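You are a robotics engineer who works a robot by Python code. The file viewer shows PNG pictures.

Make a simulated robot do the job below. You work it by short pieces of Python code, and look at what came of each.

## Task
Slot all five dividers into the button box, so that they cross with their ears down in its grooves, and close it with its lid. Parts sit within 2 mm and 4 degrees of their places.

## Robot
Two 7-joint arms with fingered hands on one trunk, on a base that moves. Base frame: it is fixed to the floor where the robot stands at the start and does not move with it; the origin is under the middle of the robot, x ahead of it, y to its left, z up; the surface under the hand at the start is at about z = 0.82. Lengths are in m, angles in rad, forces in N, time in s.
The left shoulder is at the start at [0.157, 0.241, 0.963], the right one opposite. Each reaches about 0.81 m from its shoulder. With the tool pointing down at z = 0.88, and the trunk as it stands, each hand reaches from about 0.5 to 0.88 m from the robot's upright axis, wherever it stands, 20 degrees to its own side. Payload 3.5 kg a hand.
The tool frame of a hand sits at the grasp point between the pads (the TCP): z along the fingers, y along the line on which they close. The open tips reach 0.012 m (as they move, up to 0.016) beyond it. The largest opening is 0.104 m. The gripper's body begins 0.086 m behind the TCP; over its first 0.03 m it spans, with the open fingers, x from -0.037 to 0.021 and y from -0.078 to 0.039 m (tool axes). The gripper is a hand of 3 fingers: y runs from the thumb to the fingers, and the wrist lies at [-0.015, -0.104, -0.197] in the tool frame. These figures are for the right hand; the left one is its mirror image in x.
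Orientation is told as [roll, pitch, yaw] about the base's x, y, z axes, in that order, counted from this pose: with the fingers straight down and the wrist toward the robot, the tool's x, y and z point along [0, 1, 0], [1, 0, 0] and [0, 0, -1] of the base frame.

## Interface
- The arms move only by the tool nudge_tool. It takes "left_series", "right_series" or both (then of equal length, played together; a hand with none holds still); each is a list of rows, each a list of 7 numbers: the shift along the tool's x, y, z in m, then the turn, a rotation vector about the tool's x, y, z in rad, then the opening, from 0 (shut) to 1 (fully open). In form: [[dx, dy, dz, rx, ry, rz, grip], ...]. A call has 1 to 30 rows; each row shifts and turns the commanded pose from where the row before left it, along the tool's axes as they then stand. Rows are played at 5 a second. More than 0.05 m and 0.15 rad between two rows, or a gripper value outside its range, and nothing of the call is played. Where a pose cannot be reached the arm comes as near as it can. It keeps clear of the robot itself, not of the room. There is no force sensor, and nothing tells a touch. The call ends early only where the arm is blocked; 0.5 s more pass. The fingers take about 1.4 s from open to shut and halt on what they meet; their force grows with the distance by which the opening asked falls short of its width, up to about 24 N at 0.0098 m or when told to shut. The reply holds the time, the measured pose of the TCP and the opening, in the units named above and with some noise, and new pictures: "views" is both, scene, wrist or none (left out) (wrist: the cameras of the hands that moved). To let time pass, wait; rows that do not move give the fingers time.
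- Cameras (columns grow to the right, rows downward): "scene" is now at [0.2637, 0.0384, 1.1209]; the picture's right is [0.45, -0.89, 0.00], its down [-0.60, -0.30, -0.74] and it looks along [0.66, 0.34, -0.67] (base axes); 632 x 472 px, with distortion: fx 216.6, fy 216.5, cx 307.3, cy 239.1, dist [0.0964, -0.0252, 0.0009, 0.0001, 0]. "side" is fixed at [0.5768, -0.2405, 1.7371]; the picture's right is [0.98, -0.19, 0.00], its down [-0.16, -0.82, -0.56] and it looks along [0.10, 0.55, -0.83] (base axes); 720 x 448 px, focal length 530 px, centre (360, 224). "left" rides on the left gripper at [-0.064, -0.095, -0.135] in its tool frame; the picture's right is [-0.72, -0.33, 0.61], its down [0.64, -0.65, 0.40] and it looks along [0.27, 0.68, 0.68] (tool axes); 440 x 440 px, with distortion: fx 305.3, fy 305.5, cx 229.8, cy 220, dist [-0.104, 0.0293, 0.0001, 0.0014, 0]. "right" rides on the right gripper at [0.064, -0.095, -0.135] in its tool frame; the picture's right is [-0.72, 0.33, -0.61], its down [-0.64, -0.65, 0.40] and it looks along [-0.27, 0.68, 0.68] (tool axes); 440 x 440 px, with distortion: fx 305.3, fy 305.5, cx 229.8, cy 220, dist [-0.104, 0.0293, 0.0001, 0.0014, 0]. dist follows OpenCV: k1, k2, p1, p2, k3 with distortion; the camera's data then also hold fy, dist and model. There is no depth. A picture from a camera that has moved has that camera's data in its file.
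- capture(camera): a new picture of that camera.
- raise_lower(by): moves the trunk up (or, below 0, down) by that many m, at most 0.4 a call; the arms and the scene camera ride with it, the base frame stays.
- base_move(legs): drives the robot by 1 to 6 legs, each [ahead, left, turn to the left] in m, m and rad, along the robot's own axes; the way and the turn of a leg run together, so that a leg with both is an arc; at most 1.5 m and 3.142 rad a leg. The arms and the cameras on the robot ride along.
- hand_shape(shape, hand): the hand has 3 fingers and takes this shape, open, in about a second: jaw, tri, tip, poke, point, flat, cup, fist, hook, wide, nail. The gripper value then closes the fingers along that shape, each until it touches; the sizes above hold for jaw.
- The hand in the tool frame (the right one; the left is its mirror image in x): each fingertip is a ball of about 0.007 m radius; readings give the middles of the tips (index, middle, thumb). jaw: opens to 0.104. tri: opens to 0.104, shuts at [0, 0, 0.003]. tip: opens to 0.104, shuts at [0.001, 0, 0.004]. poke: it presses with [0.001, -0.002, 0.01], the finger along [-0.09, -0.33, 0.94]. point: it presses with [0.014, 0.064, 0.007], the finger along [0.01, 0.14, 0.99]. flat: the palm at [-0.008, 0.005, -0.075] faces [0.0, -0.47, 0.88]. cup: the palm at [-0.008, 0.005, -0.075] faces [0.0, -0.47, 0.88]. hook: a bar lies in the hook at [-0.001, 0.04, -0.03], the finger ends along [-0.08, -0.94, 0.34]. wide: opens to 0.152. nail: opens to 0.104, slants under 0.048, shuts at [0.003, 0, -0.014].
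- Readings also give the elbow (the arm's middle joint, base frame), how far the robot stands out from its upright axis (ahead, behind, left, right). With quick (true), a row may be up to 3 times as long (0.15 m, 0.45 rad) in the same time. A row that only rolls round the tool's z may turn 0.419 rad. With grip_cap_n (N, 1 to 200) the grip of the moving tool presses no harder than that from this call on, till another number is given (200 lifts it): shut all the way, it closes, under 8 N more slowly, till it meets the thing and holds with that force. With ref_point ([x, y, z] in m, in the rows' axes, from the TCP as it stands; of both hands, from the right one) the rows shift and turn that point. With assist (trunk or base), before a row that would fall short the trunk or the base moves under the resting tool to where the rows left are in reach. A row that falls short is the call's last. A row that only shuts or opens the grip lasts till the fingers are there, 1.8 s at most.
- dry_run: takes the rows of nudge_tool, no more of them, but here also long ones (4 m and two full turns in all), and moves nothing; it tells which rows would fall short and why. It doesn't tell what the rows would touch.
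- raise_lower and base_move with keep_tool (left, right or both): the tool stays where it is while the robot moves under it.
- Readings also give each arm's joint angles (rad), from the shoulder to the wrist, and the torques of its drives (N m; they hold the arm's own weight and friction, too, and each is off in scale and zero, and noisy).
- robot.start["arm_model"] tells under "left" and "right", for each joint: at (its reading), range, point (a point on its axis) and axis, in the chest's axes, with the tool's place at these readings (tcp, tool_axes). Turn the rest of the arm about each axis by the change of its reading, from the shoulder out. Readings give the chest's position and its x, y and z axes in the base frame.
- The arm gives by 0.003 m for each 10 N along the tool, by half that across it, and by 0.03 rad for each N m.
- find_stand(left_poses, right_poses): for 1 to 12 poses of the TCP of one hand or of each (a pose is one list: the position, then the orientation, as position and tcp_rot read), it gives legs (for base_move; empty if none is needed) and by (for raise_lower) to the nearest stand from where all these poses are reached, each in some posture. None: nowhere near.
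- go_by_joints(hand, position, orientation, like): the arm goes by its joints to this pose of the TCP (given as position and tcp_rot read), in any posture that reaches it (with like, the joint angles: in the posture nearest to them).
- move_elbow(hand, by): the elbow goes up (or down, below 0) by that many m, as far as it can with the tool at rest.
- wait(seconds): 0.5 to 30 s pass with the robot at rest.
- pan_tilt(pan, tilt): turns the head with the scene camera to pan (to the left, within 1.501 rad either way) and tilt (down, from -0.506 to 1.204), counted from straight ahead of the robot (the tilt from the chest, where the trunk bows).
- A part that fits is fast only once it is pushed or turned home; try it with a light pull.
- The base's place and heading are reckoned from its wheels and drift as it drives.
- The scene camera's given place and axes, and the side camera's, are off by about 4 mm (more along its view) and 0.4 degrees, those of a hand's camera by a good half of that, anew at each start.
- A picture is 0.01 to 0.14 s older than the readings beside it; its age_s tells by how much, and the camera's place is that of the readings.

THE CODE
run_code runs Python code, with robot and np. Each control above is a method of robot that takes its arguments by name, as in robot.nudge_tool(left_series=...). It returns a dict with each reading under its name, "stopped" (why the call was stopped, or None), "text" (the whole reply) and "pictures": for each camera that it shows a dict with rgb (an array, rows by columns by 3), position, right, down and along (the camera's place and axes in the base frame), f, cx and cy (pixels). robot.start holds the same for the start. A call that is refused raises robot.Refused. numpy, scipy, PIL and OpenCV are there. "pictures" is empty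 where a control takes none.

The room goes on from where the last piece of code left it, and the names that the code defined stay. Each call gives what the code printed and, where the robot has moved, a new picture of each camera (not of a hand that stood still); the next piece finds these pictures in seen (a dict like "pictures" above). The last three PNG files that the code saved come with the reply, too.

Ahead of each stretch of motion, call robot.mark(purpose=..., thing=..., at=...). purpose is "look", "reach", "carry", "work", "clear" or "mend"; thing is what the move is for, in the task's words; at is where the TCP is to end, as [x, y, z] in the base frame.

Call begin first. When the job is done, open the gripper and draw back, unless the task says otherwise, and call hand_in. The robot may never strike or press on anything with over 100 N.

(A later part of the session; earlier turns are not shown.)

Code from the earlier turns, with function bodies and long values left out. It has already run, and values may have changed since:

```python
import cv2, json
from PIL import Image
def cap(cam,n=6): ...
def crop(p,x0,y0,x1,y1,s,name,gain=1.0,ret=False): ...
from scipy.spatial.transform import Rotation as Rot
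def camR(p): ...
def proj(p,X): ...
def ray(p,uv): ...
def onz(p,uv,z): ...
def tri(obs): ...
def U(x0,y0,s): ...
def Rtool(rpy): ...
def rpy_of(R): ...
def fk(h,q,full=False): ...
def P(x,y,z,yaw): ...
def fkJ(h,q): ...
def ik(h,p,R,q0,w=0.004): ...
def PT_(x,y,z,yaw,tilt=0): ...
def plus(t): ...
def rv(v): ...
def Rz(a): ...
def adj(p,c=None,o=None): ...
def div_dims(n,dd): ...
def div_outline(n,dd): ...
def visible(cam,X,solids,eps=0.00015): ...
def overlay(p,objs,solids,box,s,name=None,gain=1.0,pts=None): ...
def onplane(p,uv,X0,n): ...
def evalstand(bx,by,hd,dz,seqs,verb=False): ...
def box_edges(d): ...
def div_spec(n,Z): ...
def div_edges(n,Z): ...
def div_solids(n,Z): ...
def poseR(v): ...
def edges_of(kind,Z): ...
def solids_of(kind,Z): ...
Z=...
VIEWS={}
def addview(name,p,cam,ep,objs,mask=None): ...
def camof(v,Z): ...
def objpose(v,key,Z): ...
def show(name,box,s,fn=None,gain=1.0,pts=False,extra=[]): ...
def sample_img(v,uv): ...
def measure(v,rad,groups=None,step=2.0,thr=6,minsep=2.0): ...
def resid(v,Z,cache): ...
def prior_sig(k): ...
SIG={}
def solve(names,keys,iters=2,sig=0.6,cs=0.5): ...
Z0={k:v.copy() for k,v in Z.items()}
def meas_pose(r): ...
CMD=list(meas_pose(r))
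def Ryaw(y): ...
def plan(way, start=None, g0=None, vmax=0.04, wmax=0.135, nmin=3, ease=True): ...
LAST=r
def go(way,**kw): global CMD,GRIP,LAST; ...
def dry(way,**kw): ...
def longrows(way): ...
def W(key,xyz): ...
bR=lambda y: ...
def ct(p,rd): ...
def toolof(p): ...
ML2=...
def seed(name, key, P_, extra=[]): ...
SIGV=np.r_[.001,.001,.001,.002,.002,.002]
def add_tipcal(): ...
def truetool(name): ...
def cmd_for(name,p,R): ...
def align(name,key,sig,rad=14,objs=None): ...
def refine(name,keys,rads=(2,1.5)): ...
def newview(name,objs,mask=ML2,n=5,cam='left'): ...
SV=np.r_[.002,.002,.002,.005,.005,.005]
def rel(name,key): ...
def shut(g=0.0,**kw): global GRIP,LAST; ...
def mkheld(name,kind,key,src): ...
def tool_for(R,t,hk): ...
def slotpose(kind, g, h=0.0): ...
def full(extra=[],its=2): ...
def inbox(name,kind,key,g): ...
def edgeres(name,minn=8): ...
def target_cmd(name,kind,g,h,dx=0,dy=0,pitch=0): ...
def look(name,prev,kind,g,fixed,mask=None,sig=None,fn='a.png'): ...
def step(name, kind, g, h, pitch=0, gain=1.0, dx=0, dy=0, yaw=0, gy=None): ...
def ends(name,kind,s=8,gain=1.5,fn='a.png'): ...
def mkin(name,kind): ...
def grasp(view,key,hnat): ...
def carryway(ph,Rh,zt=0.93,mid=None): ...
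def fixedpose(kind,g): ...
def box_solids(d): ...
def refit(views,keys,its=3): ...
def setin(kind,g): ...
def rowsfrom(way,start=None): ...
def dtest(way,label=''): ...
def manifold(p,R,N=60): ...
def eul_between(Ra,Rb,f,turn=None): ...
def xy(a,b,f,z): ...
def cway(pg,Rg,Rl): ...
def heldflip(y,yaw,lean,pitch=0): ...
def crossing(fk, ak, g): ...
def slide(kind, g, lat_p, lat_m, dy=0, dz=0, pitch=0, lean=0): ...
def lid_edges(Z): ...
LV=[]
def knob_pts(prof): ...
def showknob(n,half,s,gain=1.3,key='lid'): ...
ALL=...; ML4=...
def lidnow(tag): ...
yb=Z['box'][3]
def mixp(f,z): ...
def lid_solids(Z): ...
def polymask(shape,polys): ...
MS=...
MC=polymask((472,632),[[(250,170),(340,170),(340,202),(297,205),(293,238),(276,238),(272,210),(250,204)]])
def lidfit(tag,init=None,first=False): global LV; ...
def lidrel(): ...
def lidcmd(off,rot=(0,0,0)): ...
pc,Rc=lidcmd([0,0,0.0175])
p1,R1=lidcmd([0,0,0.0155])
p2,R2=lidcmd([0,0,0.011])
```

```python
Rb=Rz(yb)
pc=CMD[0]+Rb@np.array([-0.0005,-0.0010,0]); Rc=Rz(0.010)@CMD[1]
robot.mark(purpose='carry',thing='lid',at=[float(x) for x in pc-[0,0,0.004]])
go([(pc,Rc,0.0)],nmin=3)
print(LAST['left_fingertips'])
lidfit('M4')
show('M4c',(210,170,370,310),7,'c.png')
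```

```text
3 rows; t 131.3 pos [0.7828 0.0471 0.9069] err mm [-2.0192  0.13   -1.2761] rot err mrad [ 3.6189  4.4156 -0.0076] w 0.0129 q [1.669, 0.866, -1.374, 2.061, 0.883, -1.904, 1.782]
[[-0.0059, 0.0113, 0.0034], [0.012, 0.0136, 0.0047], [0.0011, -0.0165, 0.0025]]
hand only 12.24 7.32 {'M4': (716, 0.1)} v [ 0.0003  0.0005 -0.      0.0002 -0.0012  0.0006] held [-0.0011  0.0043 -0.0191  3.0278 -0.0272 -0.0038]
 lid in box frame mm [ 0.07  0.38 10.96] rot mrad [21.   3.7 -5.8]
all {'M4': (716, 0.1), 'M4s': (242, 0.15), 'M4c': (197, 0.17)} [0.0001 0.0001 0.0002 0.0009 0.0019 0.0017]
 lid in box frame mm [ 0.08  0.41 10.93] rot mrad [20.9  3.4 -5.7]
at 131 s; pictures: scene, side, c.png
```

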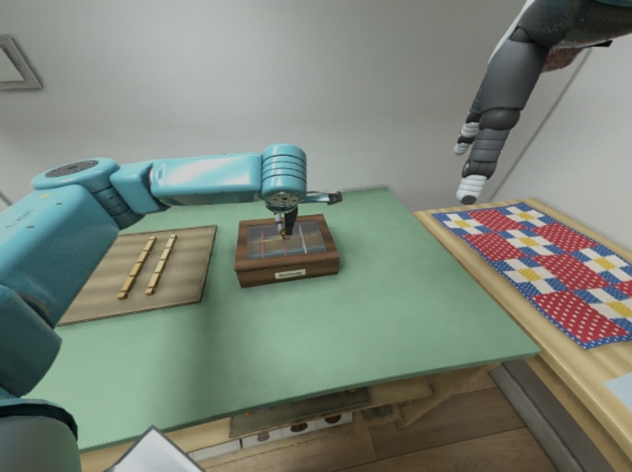

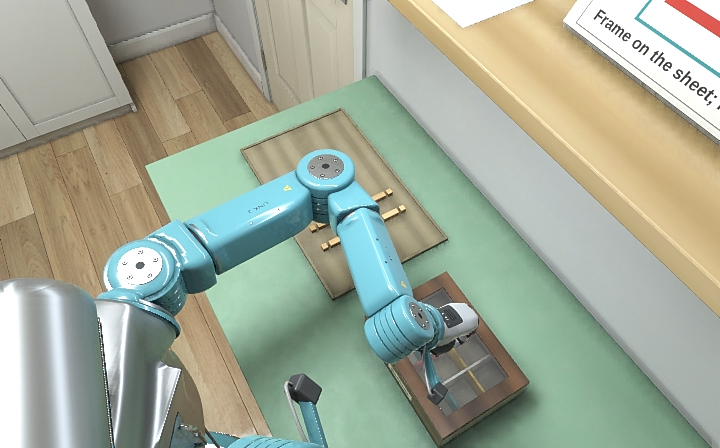

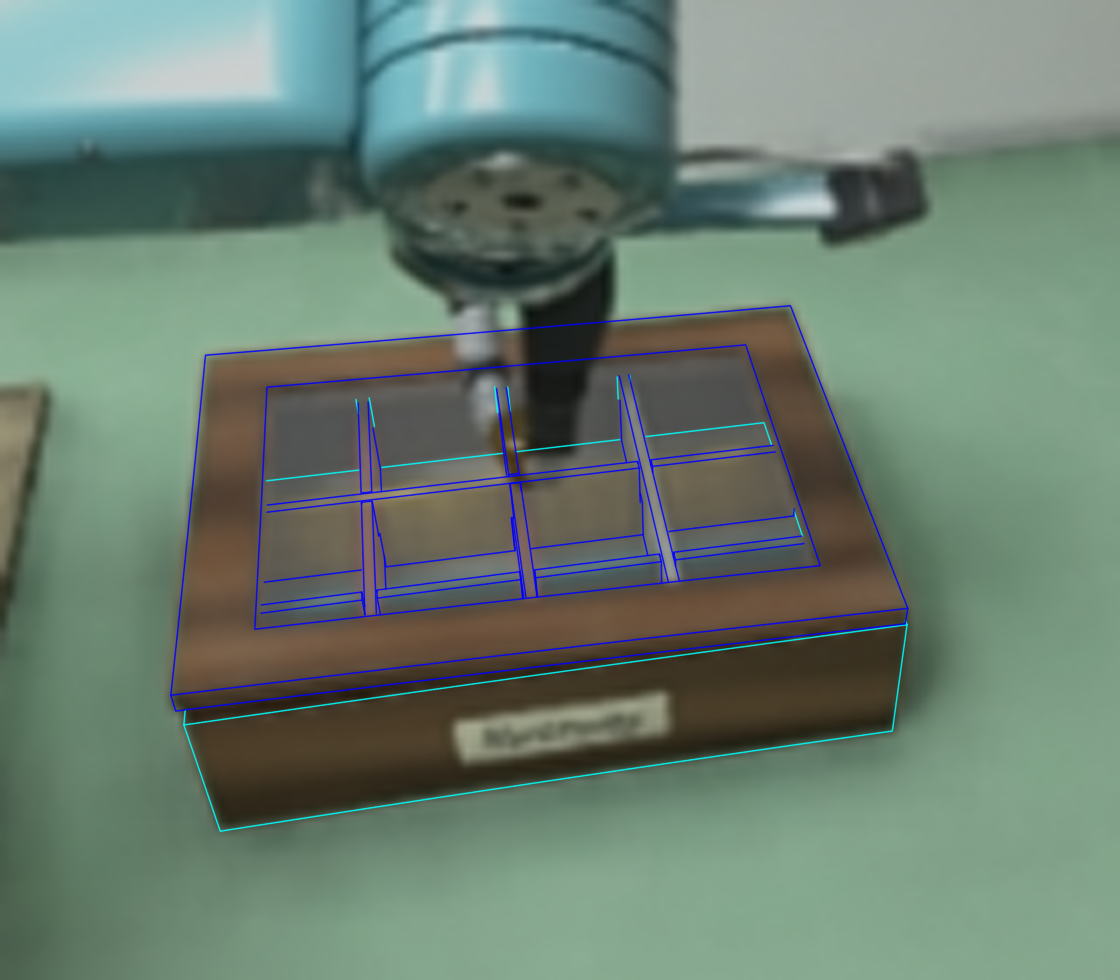

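```python
pa=CMD[0]+Rb@np.array([0.0,-0.0008,0]); Rc=Rz(0.011)@CMD[1]
pc=pa+np.array([0,0,-0.002])
go([(pa,Rc,0.0,0.0005),(pc,Rc,0.0,0.001)],nmin=4,ease=False)
print(LAST['left_fingertips'])
lidfit('M5')
show('M5c',(210,170,370,310),7,'c.png')
```

```text
4 rows; t 132.3 pos [0.785  0.0454 0.9051] err mm [-0.0873 -0.8163 -1.0761] rot err mrad [ 4.4703  4.8954 -1.9824] w 0.0126 q [1.728, 0.864, -1.456, 2.049, 0.909, -1.869, 1.819]
[[-0.0063, 0.011, 0.0037], [0.012, 0.0136, 0.0047], [0.0023, -0.0154, 0.0033]]
hand only 12.39 7.16 {'M5': (729, 0.1)} v [ 0.0011  0.0003 -0.0001  0.0008 -0.0003  0.0008] held [-0.0011  0.0045 -0.0192  3.021  -0.023   0.0151]
 lid in box frame mm [ 0.43 -0.85  9.58] rot mrad [ 2.3 -1.3 -3.2]
all {'M5': (730, 0.1), 'M5s': (238, 0.16), 'M5c': (187, 0.16)} [0.0001 0.0001 0.0002 0.0009 0.0019 0.0017]
 lid in box frame mm [ 0.42 -0.82  9.57] rot mrad [ 2.  -1.  -2.8]
at 132 s; pictures: scene, side, c.png
```

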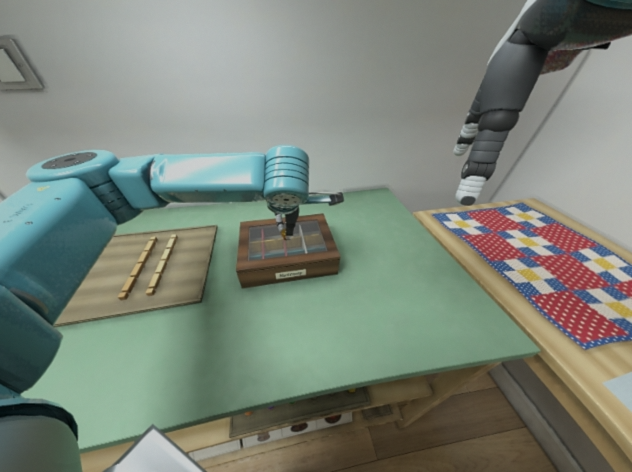

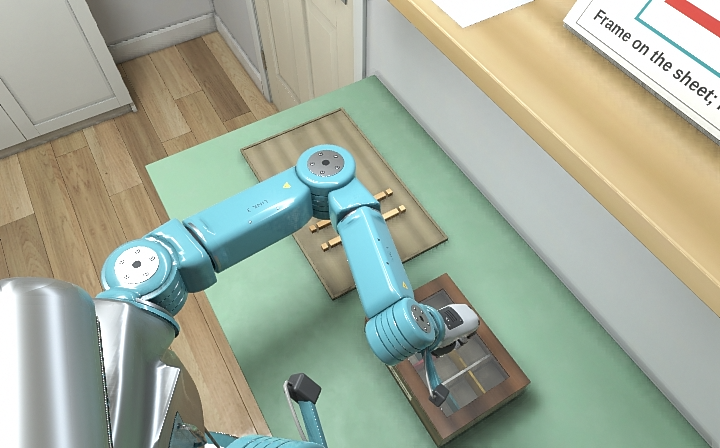

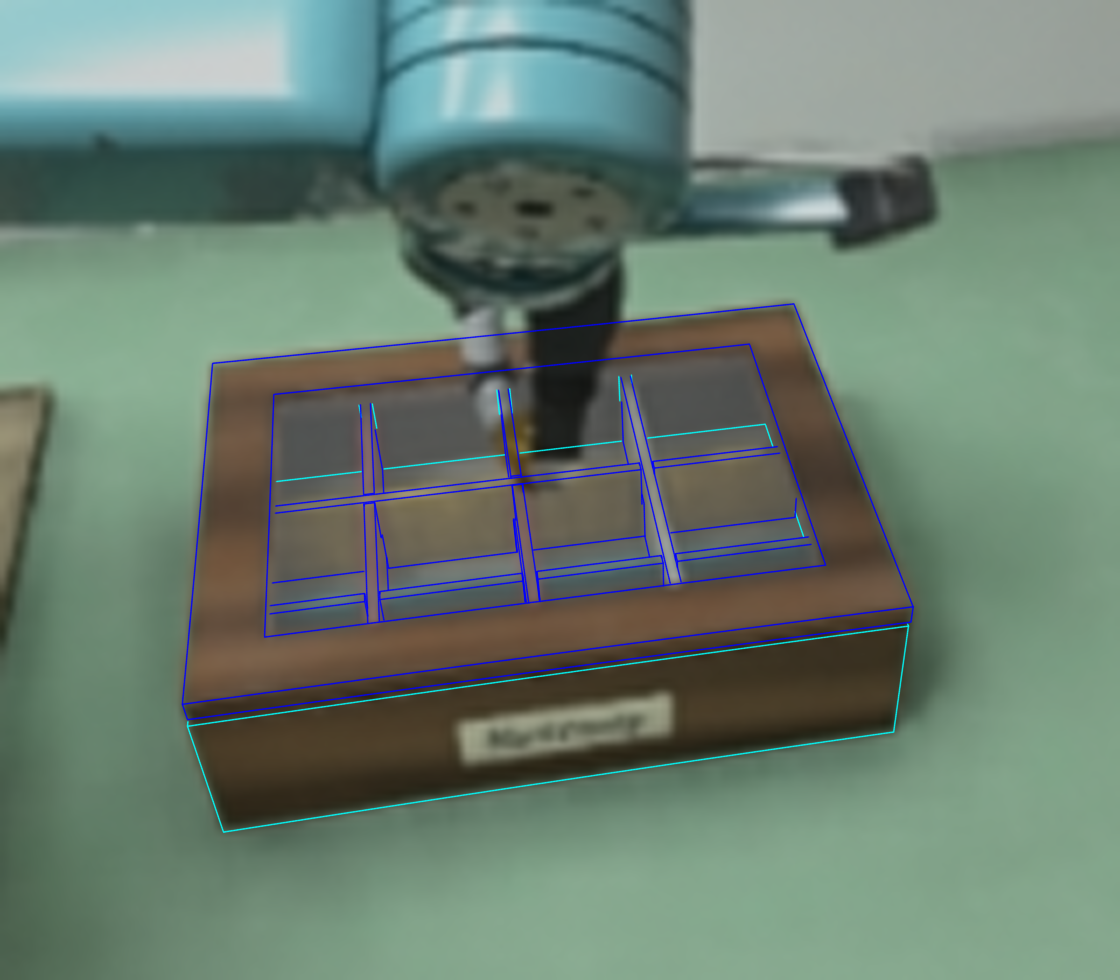

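```python
pc=CMD[0]+Rb@np.array([-0.0002,0.0004,-0.0065])
robot.mark(purpose='work',thing='lid',at=[float(x) for x in pc+[0,0,0.002]])
go([(pc,CMD[1],0.0,0.002)],nmin=4)
print(LAST['left_fingertips'],LAST.get('left_joint torques'))
lidfit('M6')
show('M6c',(210,170,370,310),7,'c.png'); crop(VIEWS['M6s']['p'],380,330,540,448,7,'a.png',1.4)
```

```text
6 rows; t 133.6 pos [0.7835 0.0475 0.9027] err mm [-1.2648  0.9739  3.0239] rot err mrad [ 0.4282 -0.4557 -1.1334] w 0.0126 q [1.719, 0.869, -1.456, 2.056, 0.899, -1.864, 1.824]
[[-0.007, 0.0109, 0.0043], [0.012, 0.0136, 0.0047], [0.0016, -0.0164, 0.0035]] [9.29, -0.03, 4.99, 0.72, 0.37, 0.22, 0.04]
hand only 12.25 7.36 {'M6': (716, 0.09)} v [-0.0004 -0.001   0.0001  0.0008 -0.0022  0.0026] held [-0.0011  0.004  -0.0186  3.0201 -0.0295  0.014 ]
 lid in box frame mm [ 0.55 -0.85  7.9 ] rot mrad [-0.8  1.3 -3.4]
all {'M6': (714, 0.09), 'M6s': (240, 0.15), 'M6c': (181, 0.17)} [0.0001 0.0001 0.0002 0.0009 0.0019 0.0017]
 lid in box frame mm [ 0.54 -0.84  7.88] rot mrad [-0.8  1.  -3.1]
at 134 s; pictures: scene, side, c.png, a.png
```

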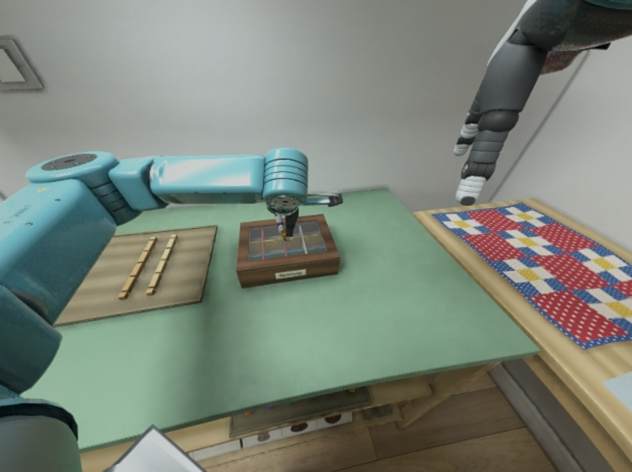

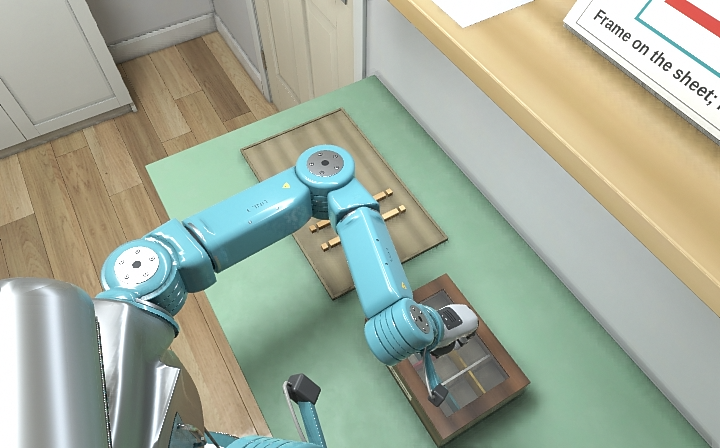

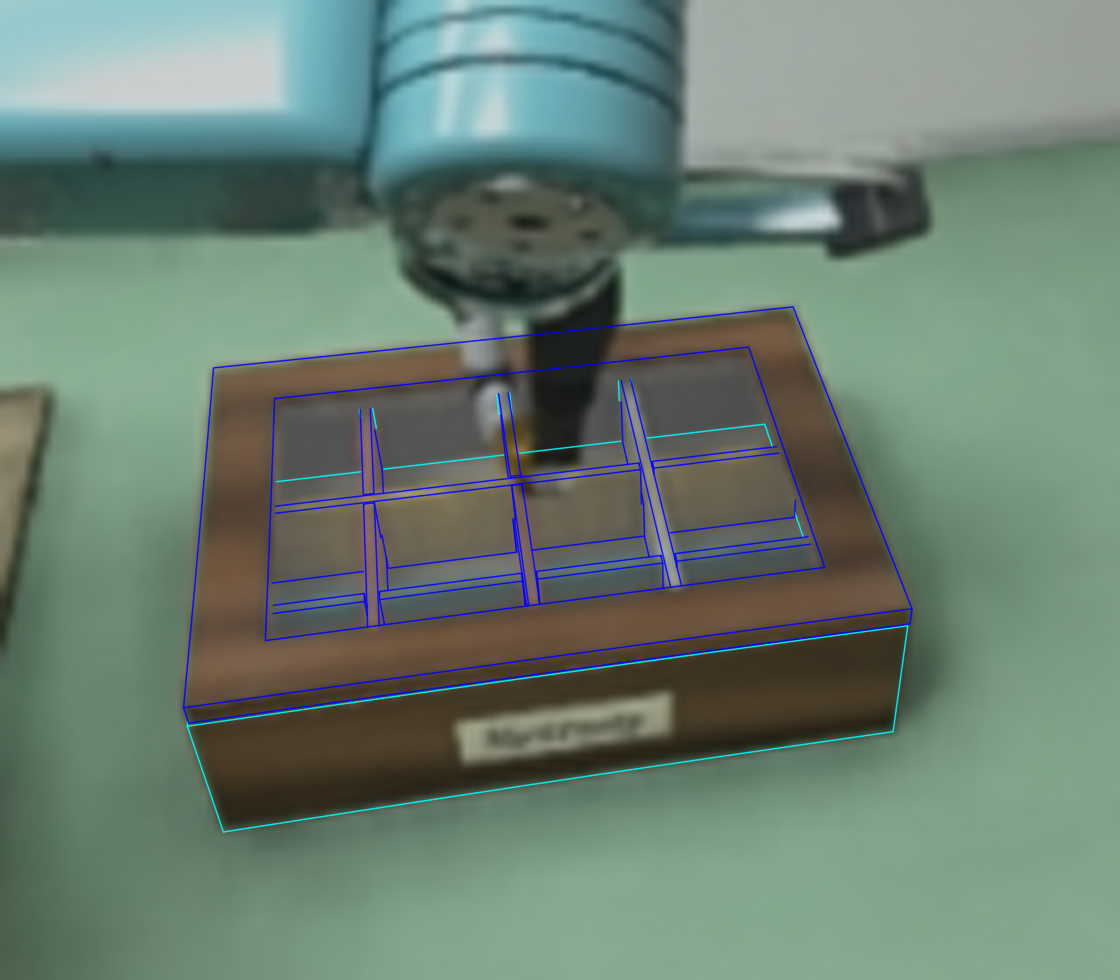

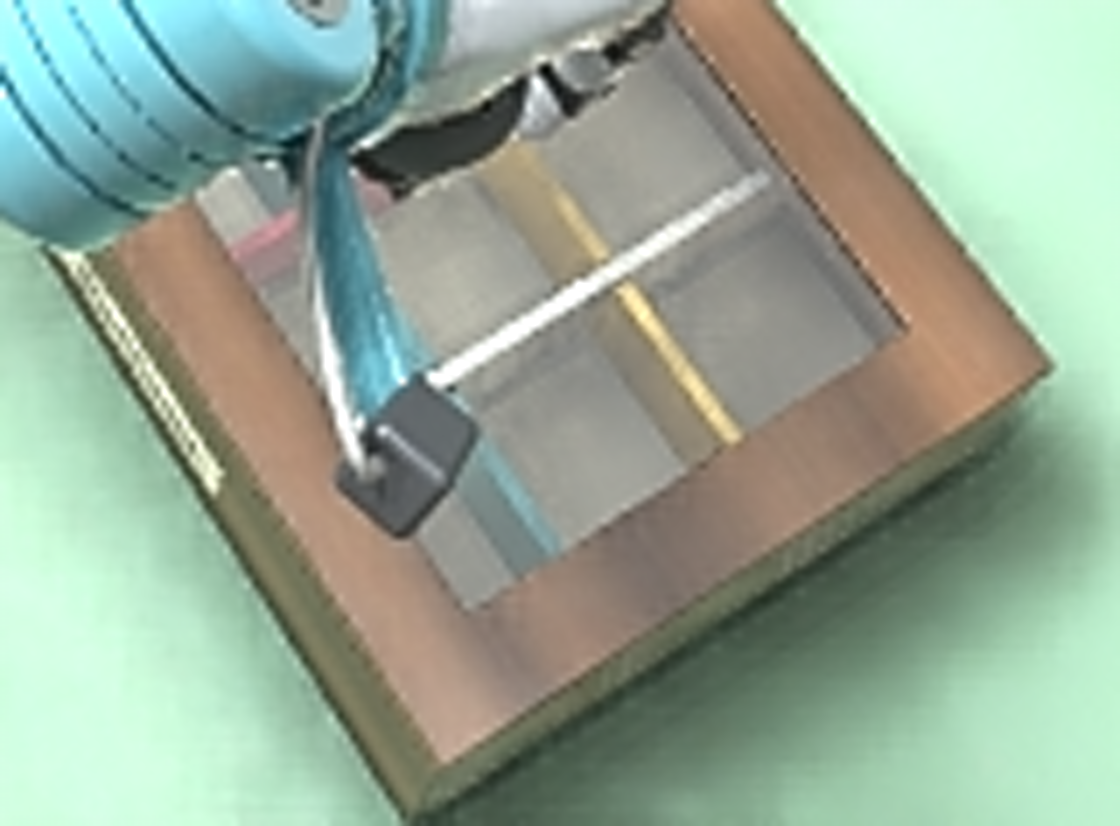

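```python
sv={k:Z[k].copy() for k in('lidw','ld')}
Z['lidH']=np.array([0.6536,0.506,0.8884,2.0729,-0.0217,-0.0138]); SIG['lidH']=SIG['lidw']; Z0['lidH']=Z['lidH'].copy()
VIEWS['H1s']['objs']=[('lid','lidH')]; VIEWS['H1c']['objs']=ALL+[('lid','lidH')]; VIEWS['K6']['objs']=[('lid','lidH')]
Z0['ld']=Z['ld'].copy()
for rad in(1.5,1.2):
    for n in('H1s','H1c','K6'): measure(VIEWS[n],rad,minsep=1.2)
    st,cov=solve(['H1s','H1c','K6'],['lidH','ld','v_K6'],cs=rad/3)
print(st,Z['ld'][:4]*1000,cov['ld'][:4]*1000)
Z['ld']=sv['ld']
ims=[crop(VIEWS[n]['p'],228,245,348,292,9,None,2.0,True) for n in('M5c','M6c')]
Image.fromarray(np.vstack(ims)).save('c.png')
ims=[crop(VIEWS[n]['p'],400,370,540,448,8,None,1.8,True) for n in('M5s','M6s')]
Image.fromarray(np.vstack(ims)).save('a.png')
crop(VIEWS['M6']['p'],140,80,440,440,3,'b.png',1.2)
```

```text
{'H1s': (139, 0.08), 'H1c': (390, 0.13), 'K6': (256, 0.07)} [173.3598 233.2339   6.7147  23.6457] [0.2915 0.4648 0.3104 0.0713]
at 134 s; pictures: c.png, a.png, b.png
```

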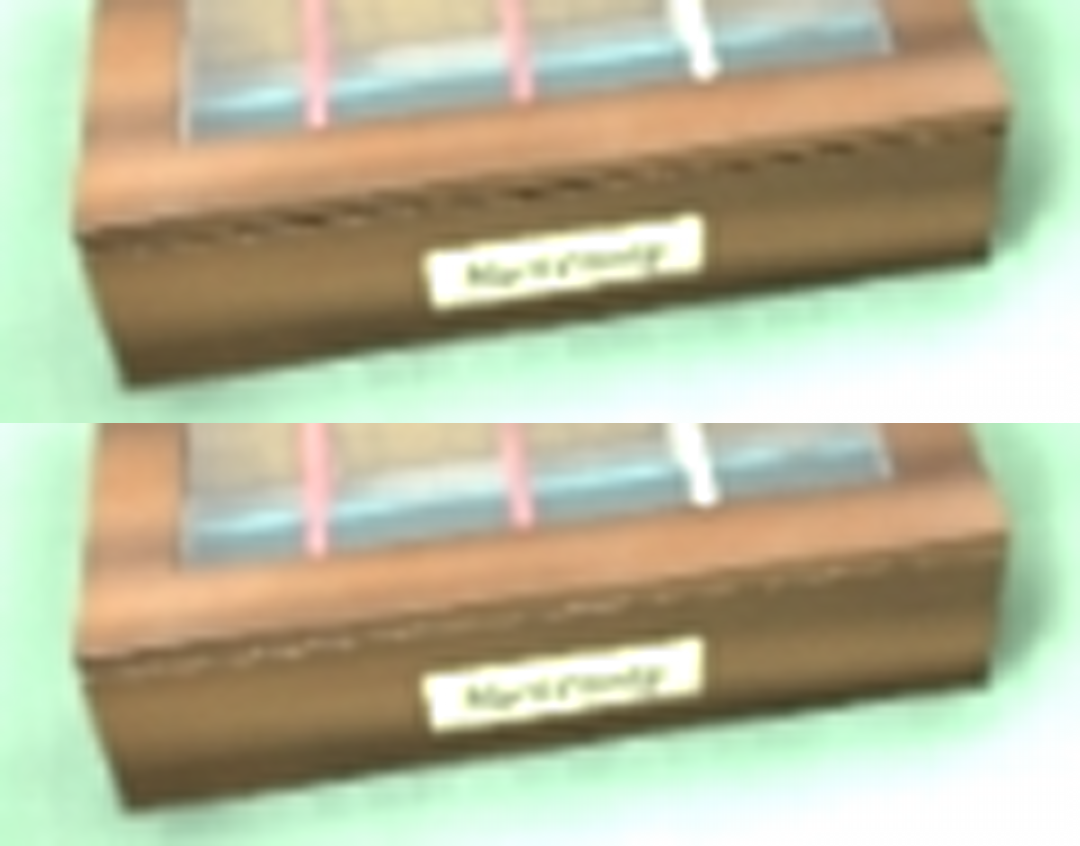

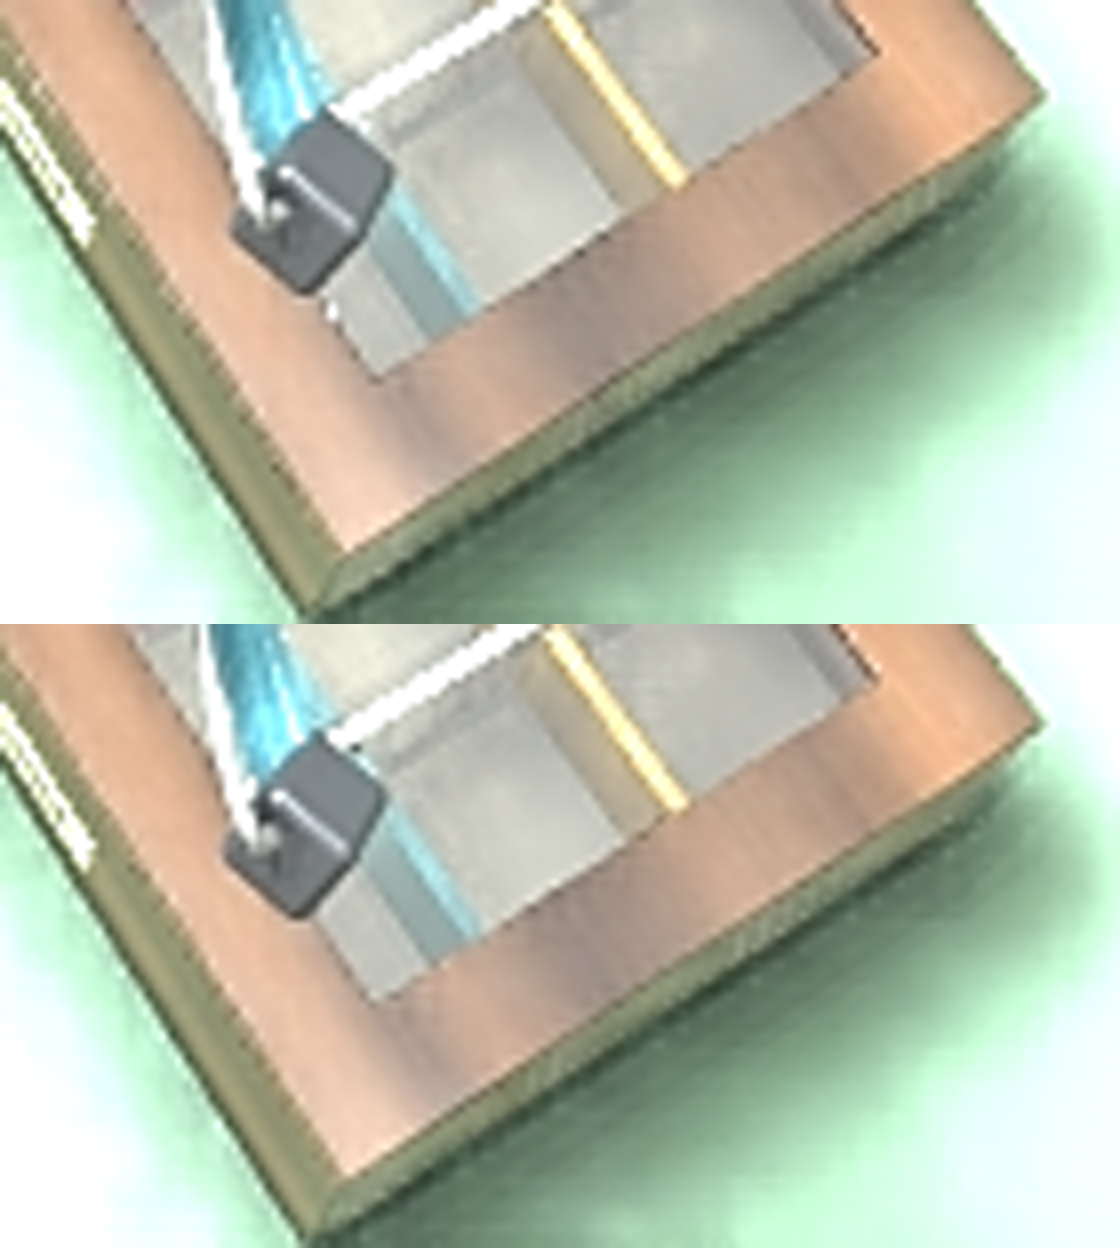

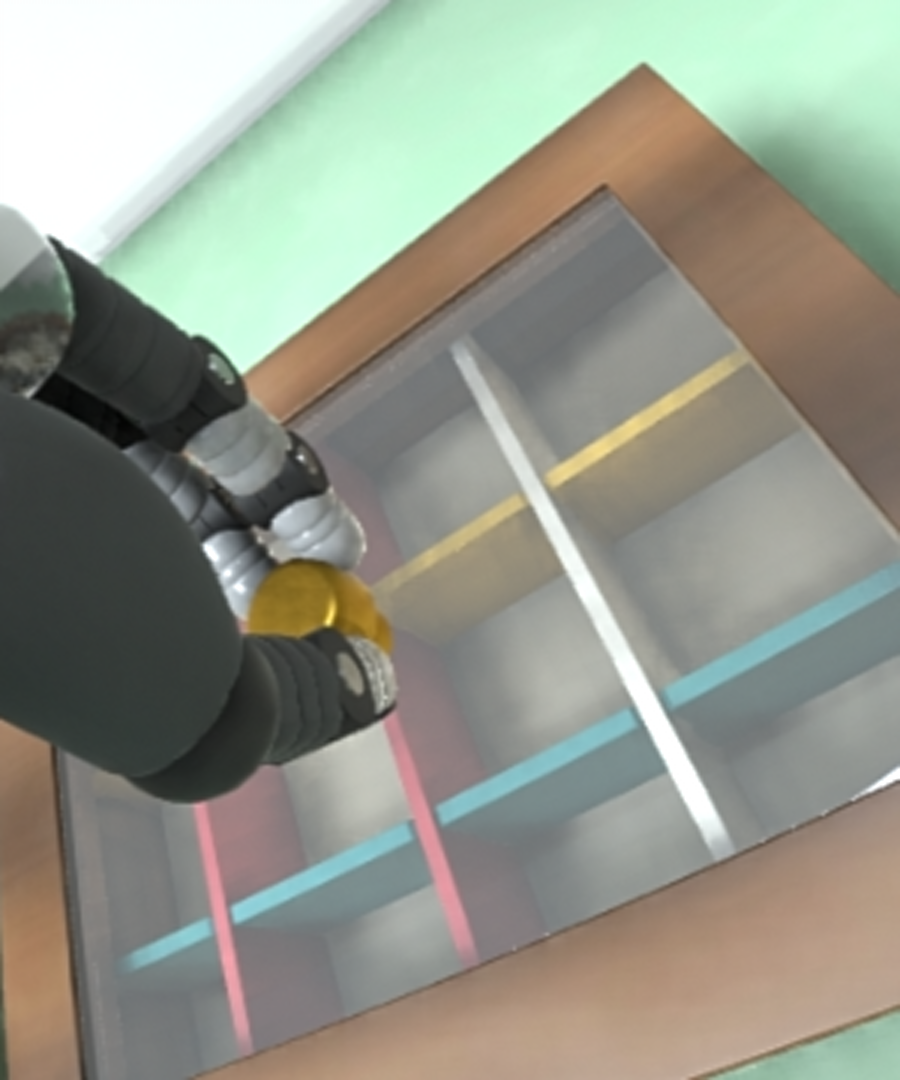

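```python
p0,Rs=CMD[0]+np.array([0,0,0.0035]),CMD[1]
pe=Z['box'][:3]+Rb@np.array([-0.15,0.09,0]); pe[2]=1.0
way=[(p0+np.array([0,0,0.030]),Rs,0.55,0.018),(p0+Rb@np.array([-0.035,0.02,0.07]),Rs,0.8),(pe,Rs,1.0)]
rows,end,g=plan(way,start=[p0,Rs],g0=0.42)
pre=[[*map(float,Rs.T@np.array([0,0,0.0035])),0,0,0,0.1],[0,0,0,0,0,0,0.42]]
d=robot.dry_run(left_series=pre+rows); print(len(rows),d['text'].split('\n')[0])
if 'every row' in d['text']:
    robot.mark(purpose='clear',thing='lid',at=[float(x) for x in pe])
    LAST=robot.nudge_tool(left_series=pre+rows); CMD=list(end); GRIP=g
    print(LAST['clock'],LAST['stopped'],LAST['left_position'],LAST['left_gripper_width'])
    crop(cap('side',5),340,240,560,448,5,'a.png',1.1); crop(cap('scene',5),210,170,370,310,7,'c.png',1.4); crop(cap('left',5),0,0,440,440,2,'b.png',1.2)
```

```text
9 left hand would fall short: row 10, 11 (row 10: joint 4 at its end (1 is at the shoulder); short by 0.02 m and 0.0 rad; the last pose is in reach with the trunk moved by -0.1 m; with assist the robot looks for a place from which the rows are in reach)
at 134 s; pictures: scene, side
```

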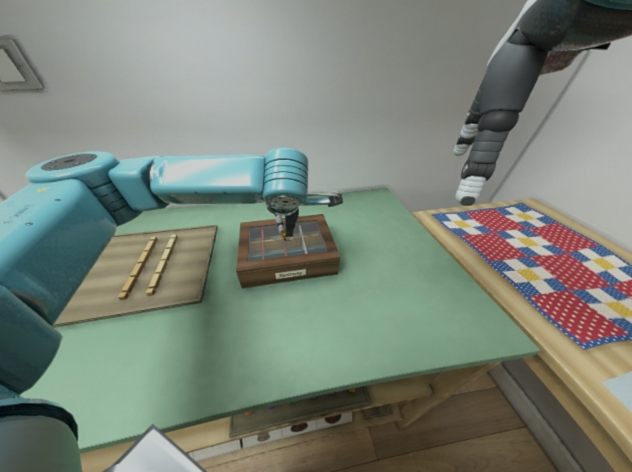

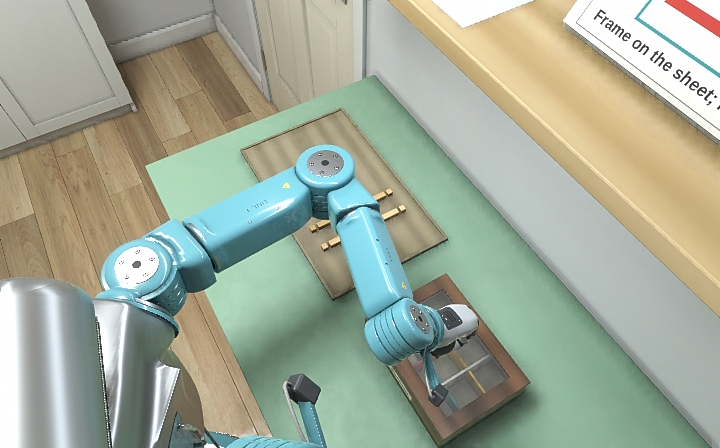

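```python
pe=Z['box'][:3]+Rb@np.array([-0.06,0.19,0]); pe[2]=0.995
way=[(p0+np.array([0,0,0.030]),Rs,0.55,0.018),(p0+Rb@np.array([-0.015,0.04,0.07]),Rs,0.8),(pe,Ryaw(yb-0.15),1.0)]
rows,end,g=plan(way,start=[p0,Rs],g0=0.42)
d=robot.dry_run(left_series=pre+rows); print(len(rows),d['text'].split('\n')[0])
if 'every row' in d['text']:
    robot.mark(purpose='clear',thing='lid',at=[float(x) for x in pe])
    LAST=robot.nudge_tool(left_series=pre+rows); CMD=list(end); GRIP=g
    print(LAST['clock'],LAST['stopped'],LAST['left_position'],LAST['left_gripper_width'])
    crop(cap('side',5),340,240,560,448,5,'a.png',1.1); crop(cap('scene',5),210,170,370,310,7,'c.png',1.4); crop(cap('left',5),0,0,440,440,2,'b.png',1.2)
```

```text
10 left hand would fall short: row 12 (row 12: joint 4 at its end (1 is at the shoulder); short by 0.017 m and 0.035 rad; the last pose is in reach with the trunk moved by -0.05 m; with assist the robot looks for a place from which the rows are in reach)
at 134 s; pictures: scene, side
```

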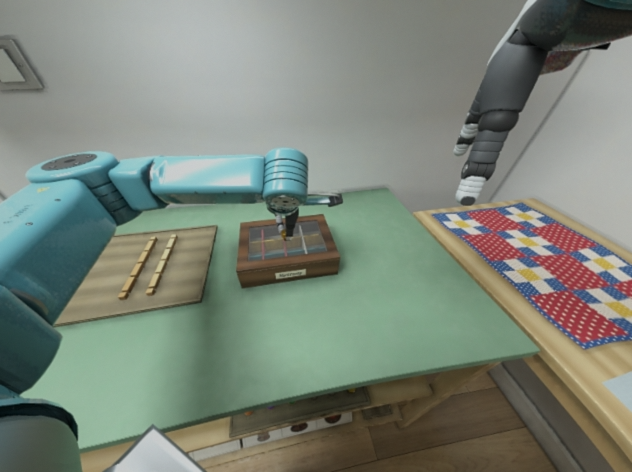

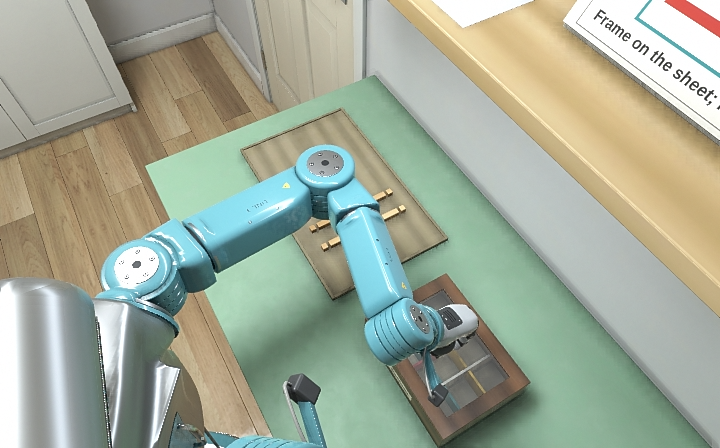

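```python
for off,z,dy in[((-0.05,0.20),0.99,-0.7),((-0.02,0.20),0.99,-0.6),((0.0,0.18),0.985,-0.5),((0,0.1),0.99,-0.2)]:
    pe=Z['box'][:3]+Rb@np.array([*off,0]); pe[2]=z
    way=[(p0+np.array([0,0,0.030]),Rs,0.55,0.018),(p0+Rb@np.array([off[0]*0.15,0.04,0.065]),Rz(dy*0.2)@Rs,0.8),(pe,Ryaw(yb+dy),1.0)]
    rows,end,g=plan(way,start=[p0,Rs],g0=0.42)
    d=robot.dry_run(left_series=pre+rows); print(off,len(rows),d['text'].split('\n')[0])
    if 'every row' in d['text']: break
if 'every row' in d['text']:
    robot.mark(purpose='clear',thing='lid',at=[float(x) for x in pe])
    LAST=robot.nudge_tool(left_series=pre+rows); CMD=list(end); GRIP=g
    print(LAST['clock'],LAST['stopped'],LAST['left_position'],LAST['left_gripper_width'])
    crop(cap('side',5),340,240,560,448,5,'a.png',1.1); crop(cap('scene',5),210,170,370,310,7,'c.png',1.4); crop(cap('left',5),0,0,440,440,2,'b.png',1.2)
```

```text
(-0.05, 0.2) 11 every row is in reach
137.7 None [0.6664, 0.2202, 0.9893] 0.103
at 138 s; pictures: scene, left, side, a.png, c.png, b.png
```

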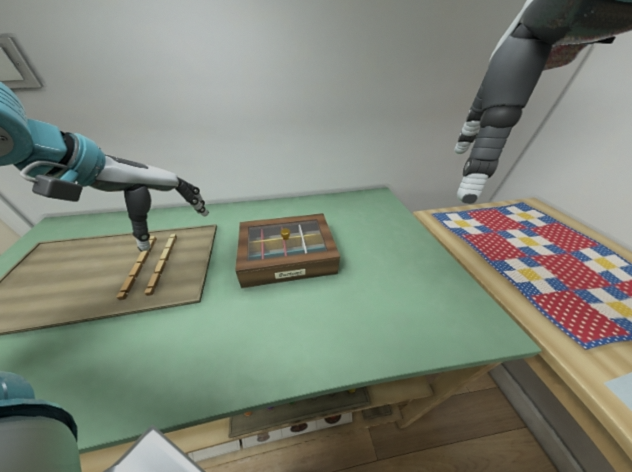

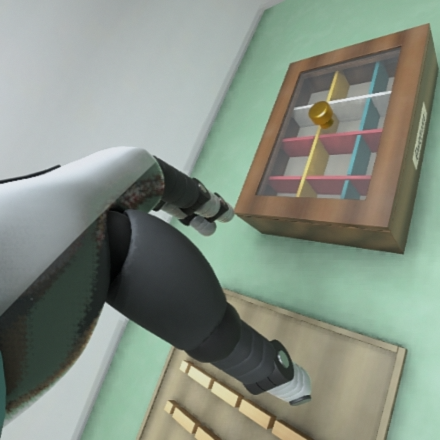

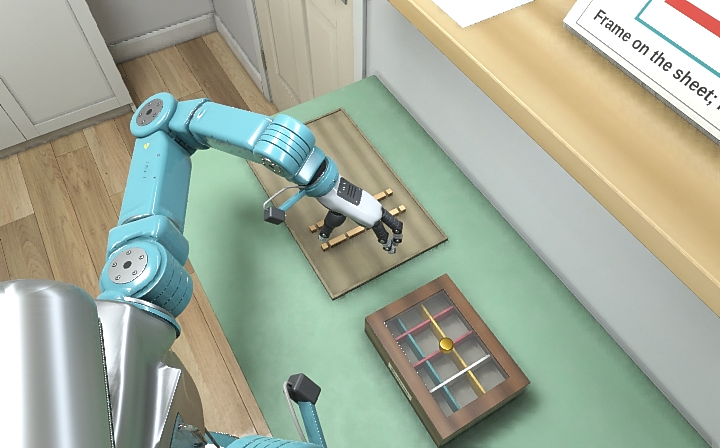

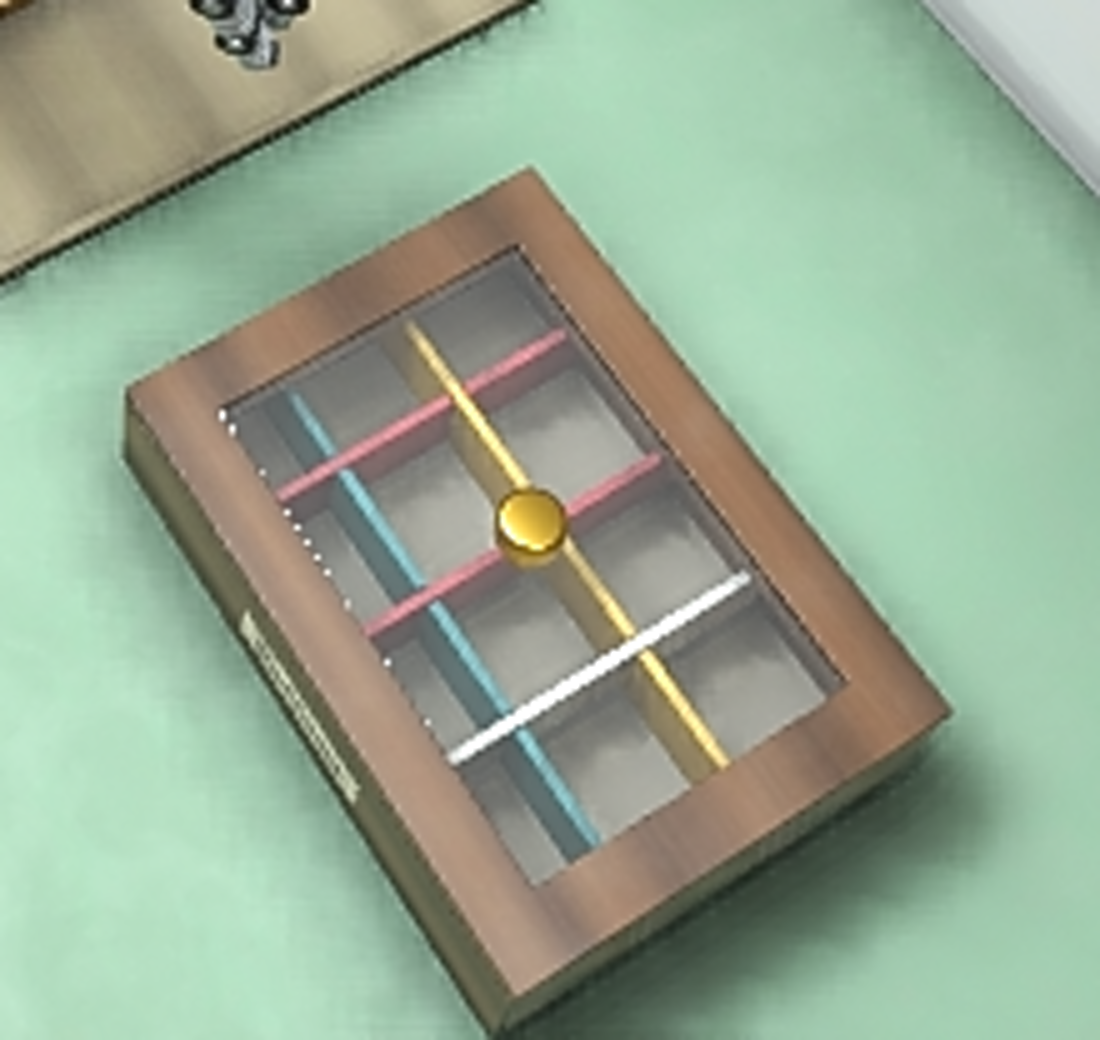

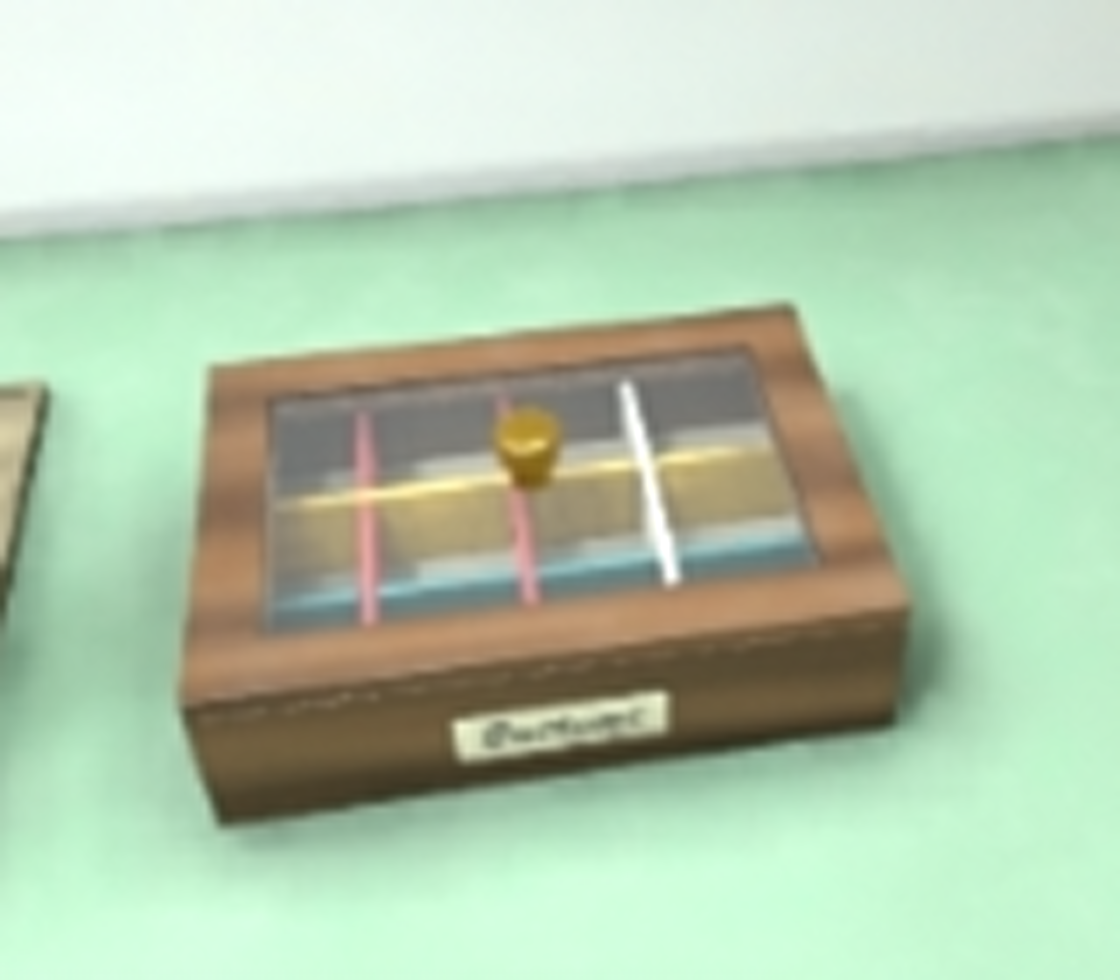

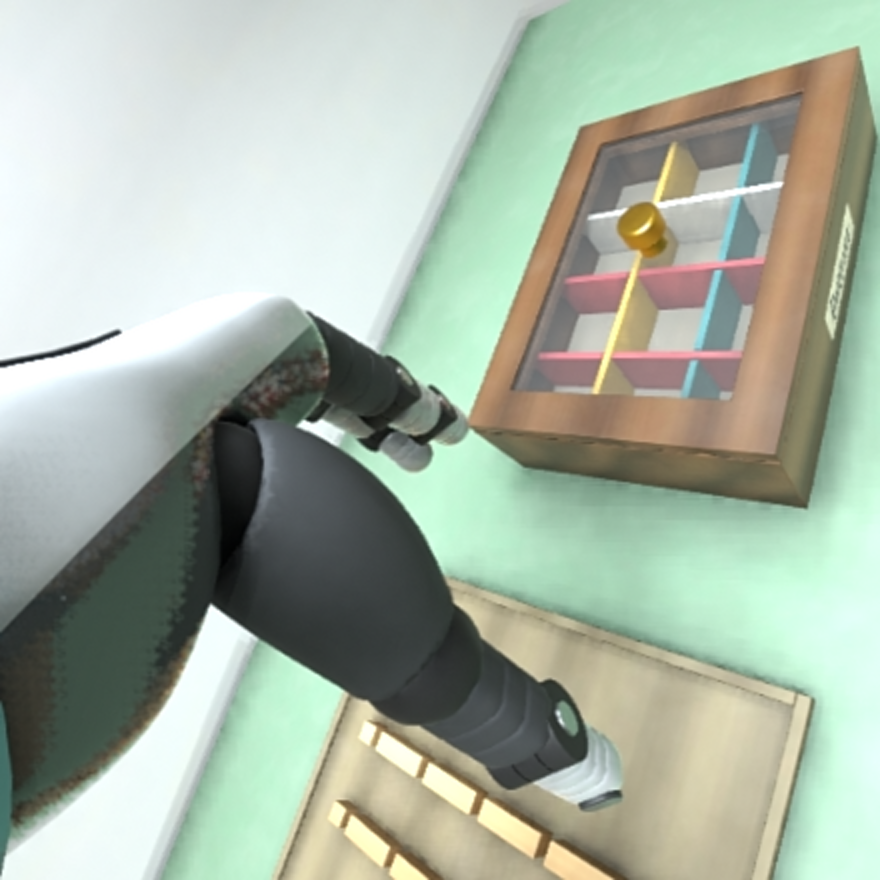

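```python
OB=ALL+[('lid','lidw')]
newview('E',OB,polymask((440,440),[[(0,140),(160,140),(240,200),(238,240),(320,380),(300,415),(0,440)]]))
addview('Es',cap('side',5),'side','epA',OB,None); Z['v_Es']=Z['v_Fs'].copy()
addview('Ec',cap('scene',5),'scene','epC',OB,None); Z['v_Ec']=Z['v_H1c'].copy(); SIG['v_Ec']=SIGV; Z0['v_Ec']=np.zeros(6)
print(align('E','v_E',SV,rad=10)); Z0['lidw']=Z['lidw'].copy()
for rad in(2,1.5):
    for n in('E','Es','Ec'): measure(VIEWS[n],rad,minsep=1.5)
    st,cov=solve(['E','Es','Ec'],['lidw','v_E','v_Ec'],cs=rad/3)
print(st); lidrel()
for n in('E','Es'):
    v=VIEWS[n]; r=resid(v,Z,{})
    print(n,{k:(int((v['meas']['oi']==i).sum()),round(float(np.median(np.abs(r[v['meas']['oi']==i]))),2)) for i,(_,k) in enumerate(OB) if (v['meas']['oi']==i).any()})
for _,k in ALL[1:]: print(k,((Z[k][:3]-Z['box'][:3])@Rb*1000).round(1),np.degrees(Z[k][3:]-[yb,0,0]).round(1))
show('E',(220,10,440,270),4,'b.png',1.2); show('Es',(340,240,560,448),5,'a.png')
```

```text
[9.95, 9.95, 9.95, 9.94]
{'E': (796, 0.1), 'Es': (541, 0.1), 'Ec': (203, 0.14)}
 lid in box frame mm [ 0.48 -0.66  7.91] rot mrad [ 0.1  0.6 -0.6]
E {'box': (128, 0.09), 'in_teal': (103, 0.06), 'in_red2': (68, 0.13), 'in_red1': (68, 0.09), 'in_yellow': (84, 0.11), 'in_white': (72, 0.21), 'lidw': (273, 0.1)}
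Es {'box': (88, 0.16), 'in_teal': (104, 0.08), 'in_red2': (44, 0.09), 'in_red1': (45, 0.1), 'in_yellow': (80, 0.07), 'in_white': (46, 0.19), 'lidw': (134, 0.08)}
in_teal [-33.    0.2  -8.2] [-0.1 -0.1 -0. ]
in_red2 [ 0.5  5.  -8.2] [-90.   -0.1   0. ]
in_red1 [ 0.  59.9 -8.2] [-90.   0.   0.]
in_yellow [18.   0.1 -8.2] [-0.1  0.   0. ]
in_white [  0.  -44.9  -8.2] [-90.   0.   0.]
at 138 s; pictures: b.png, a.png
```

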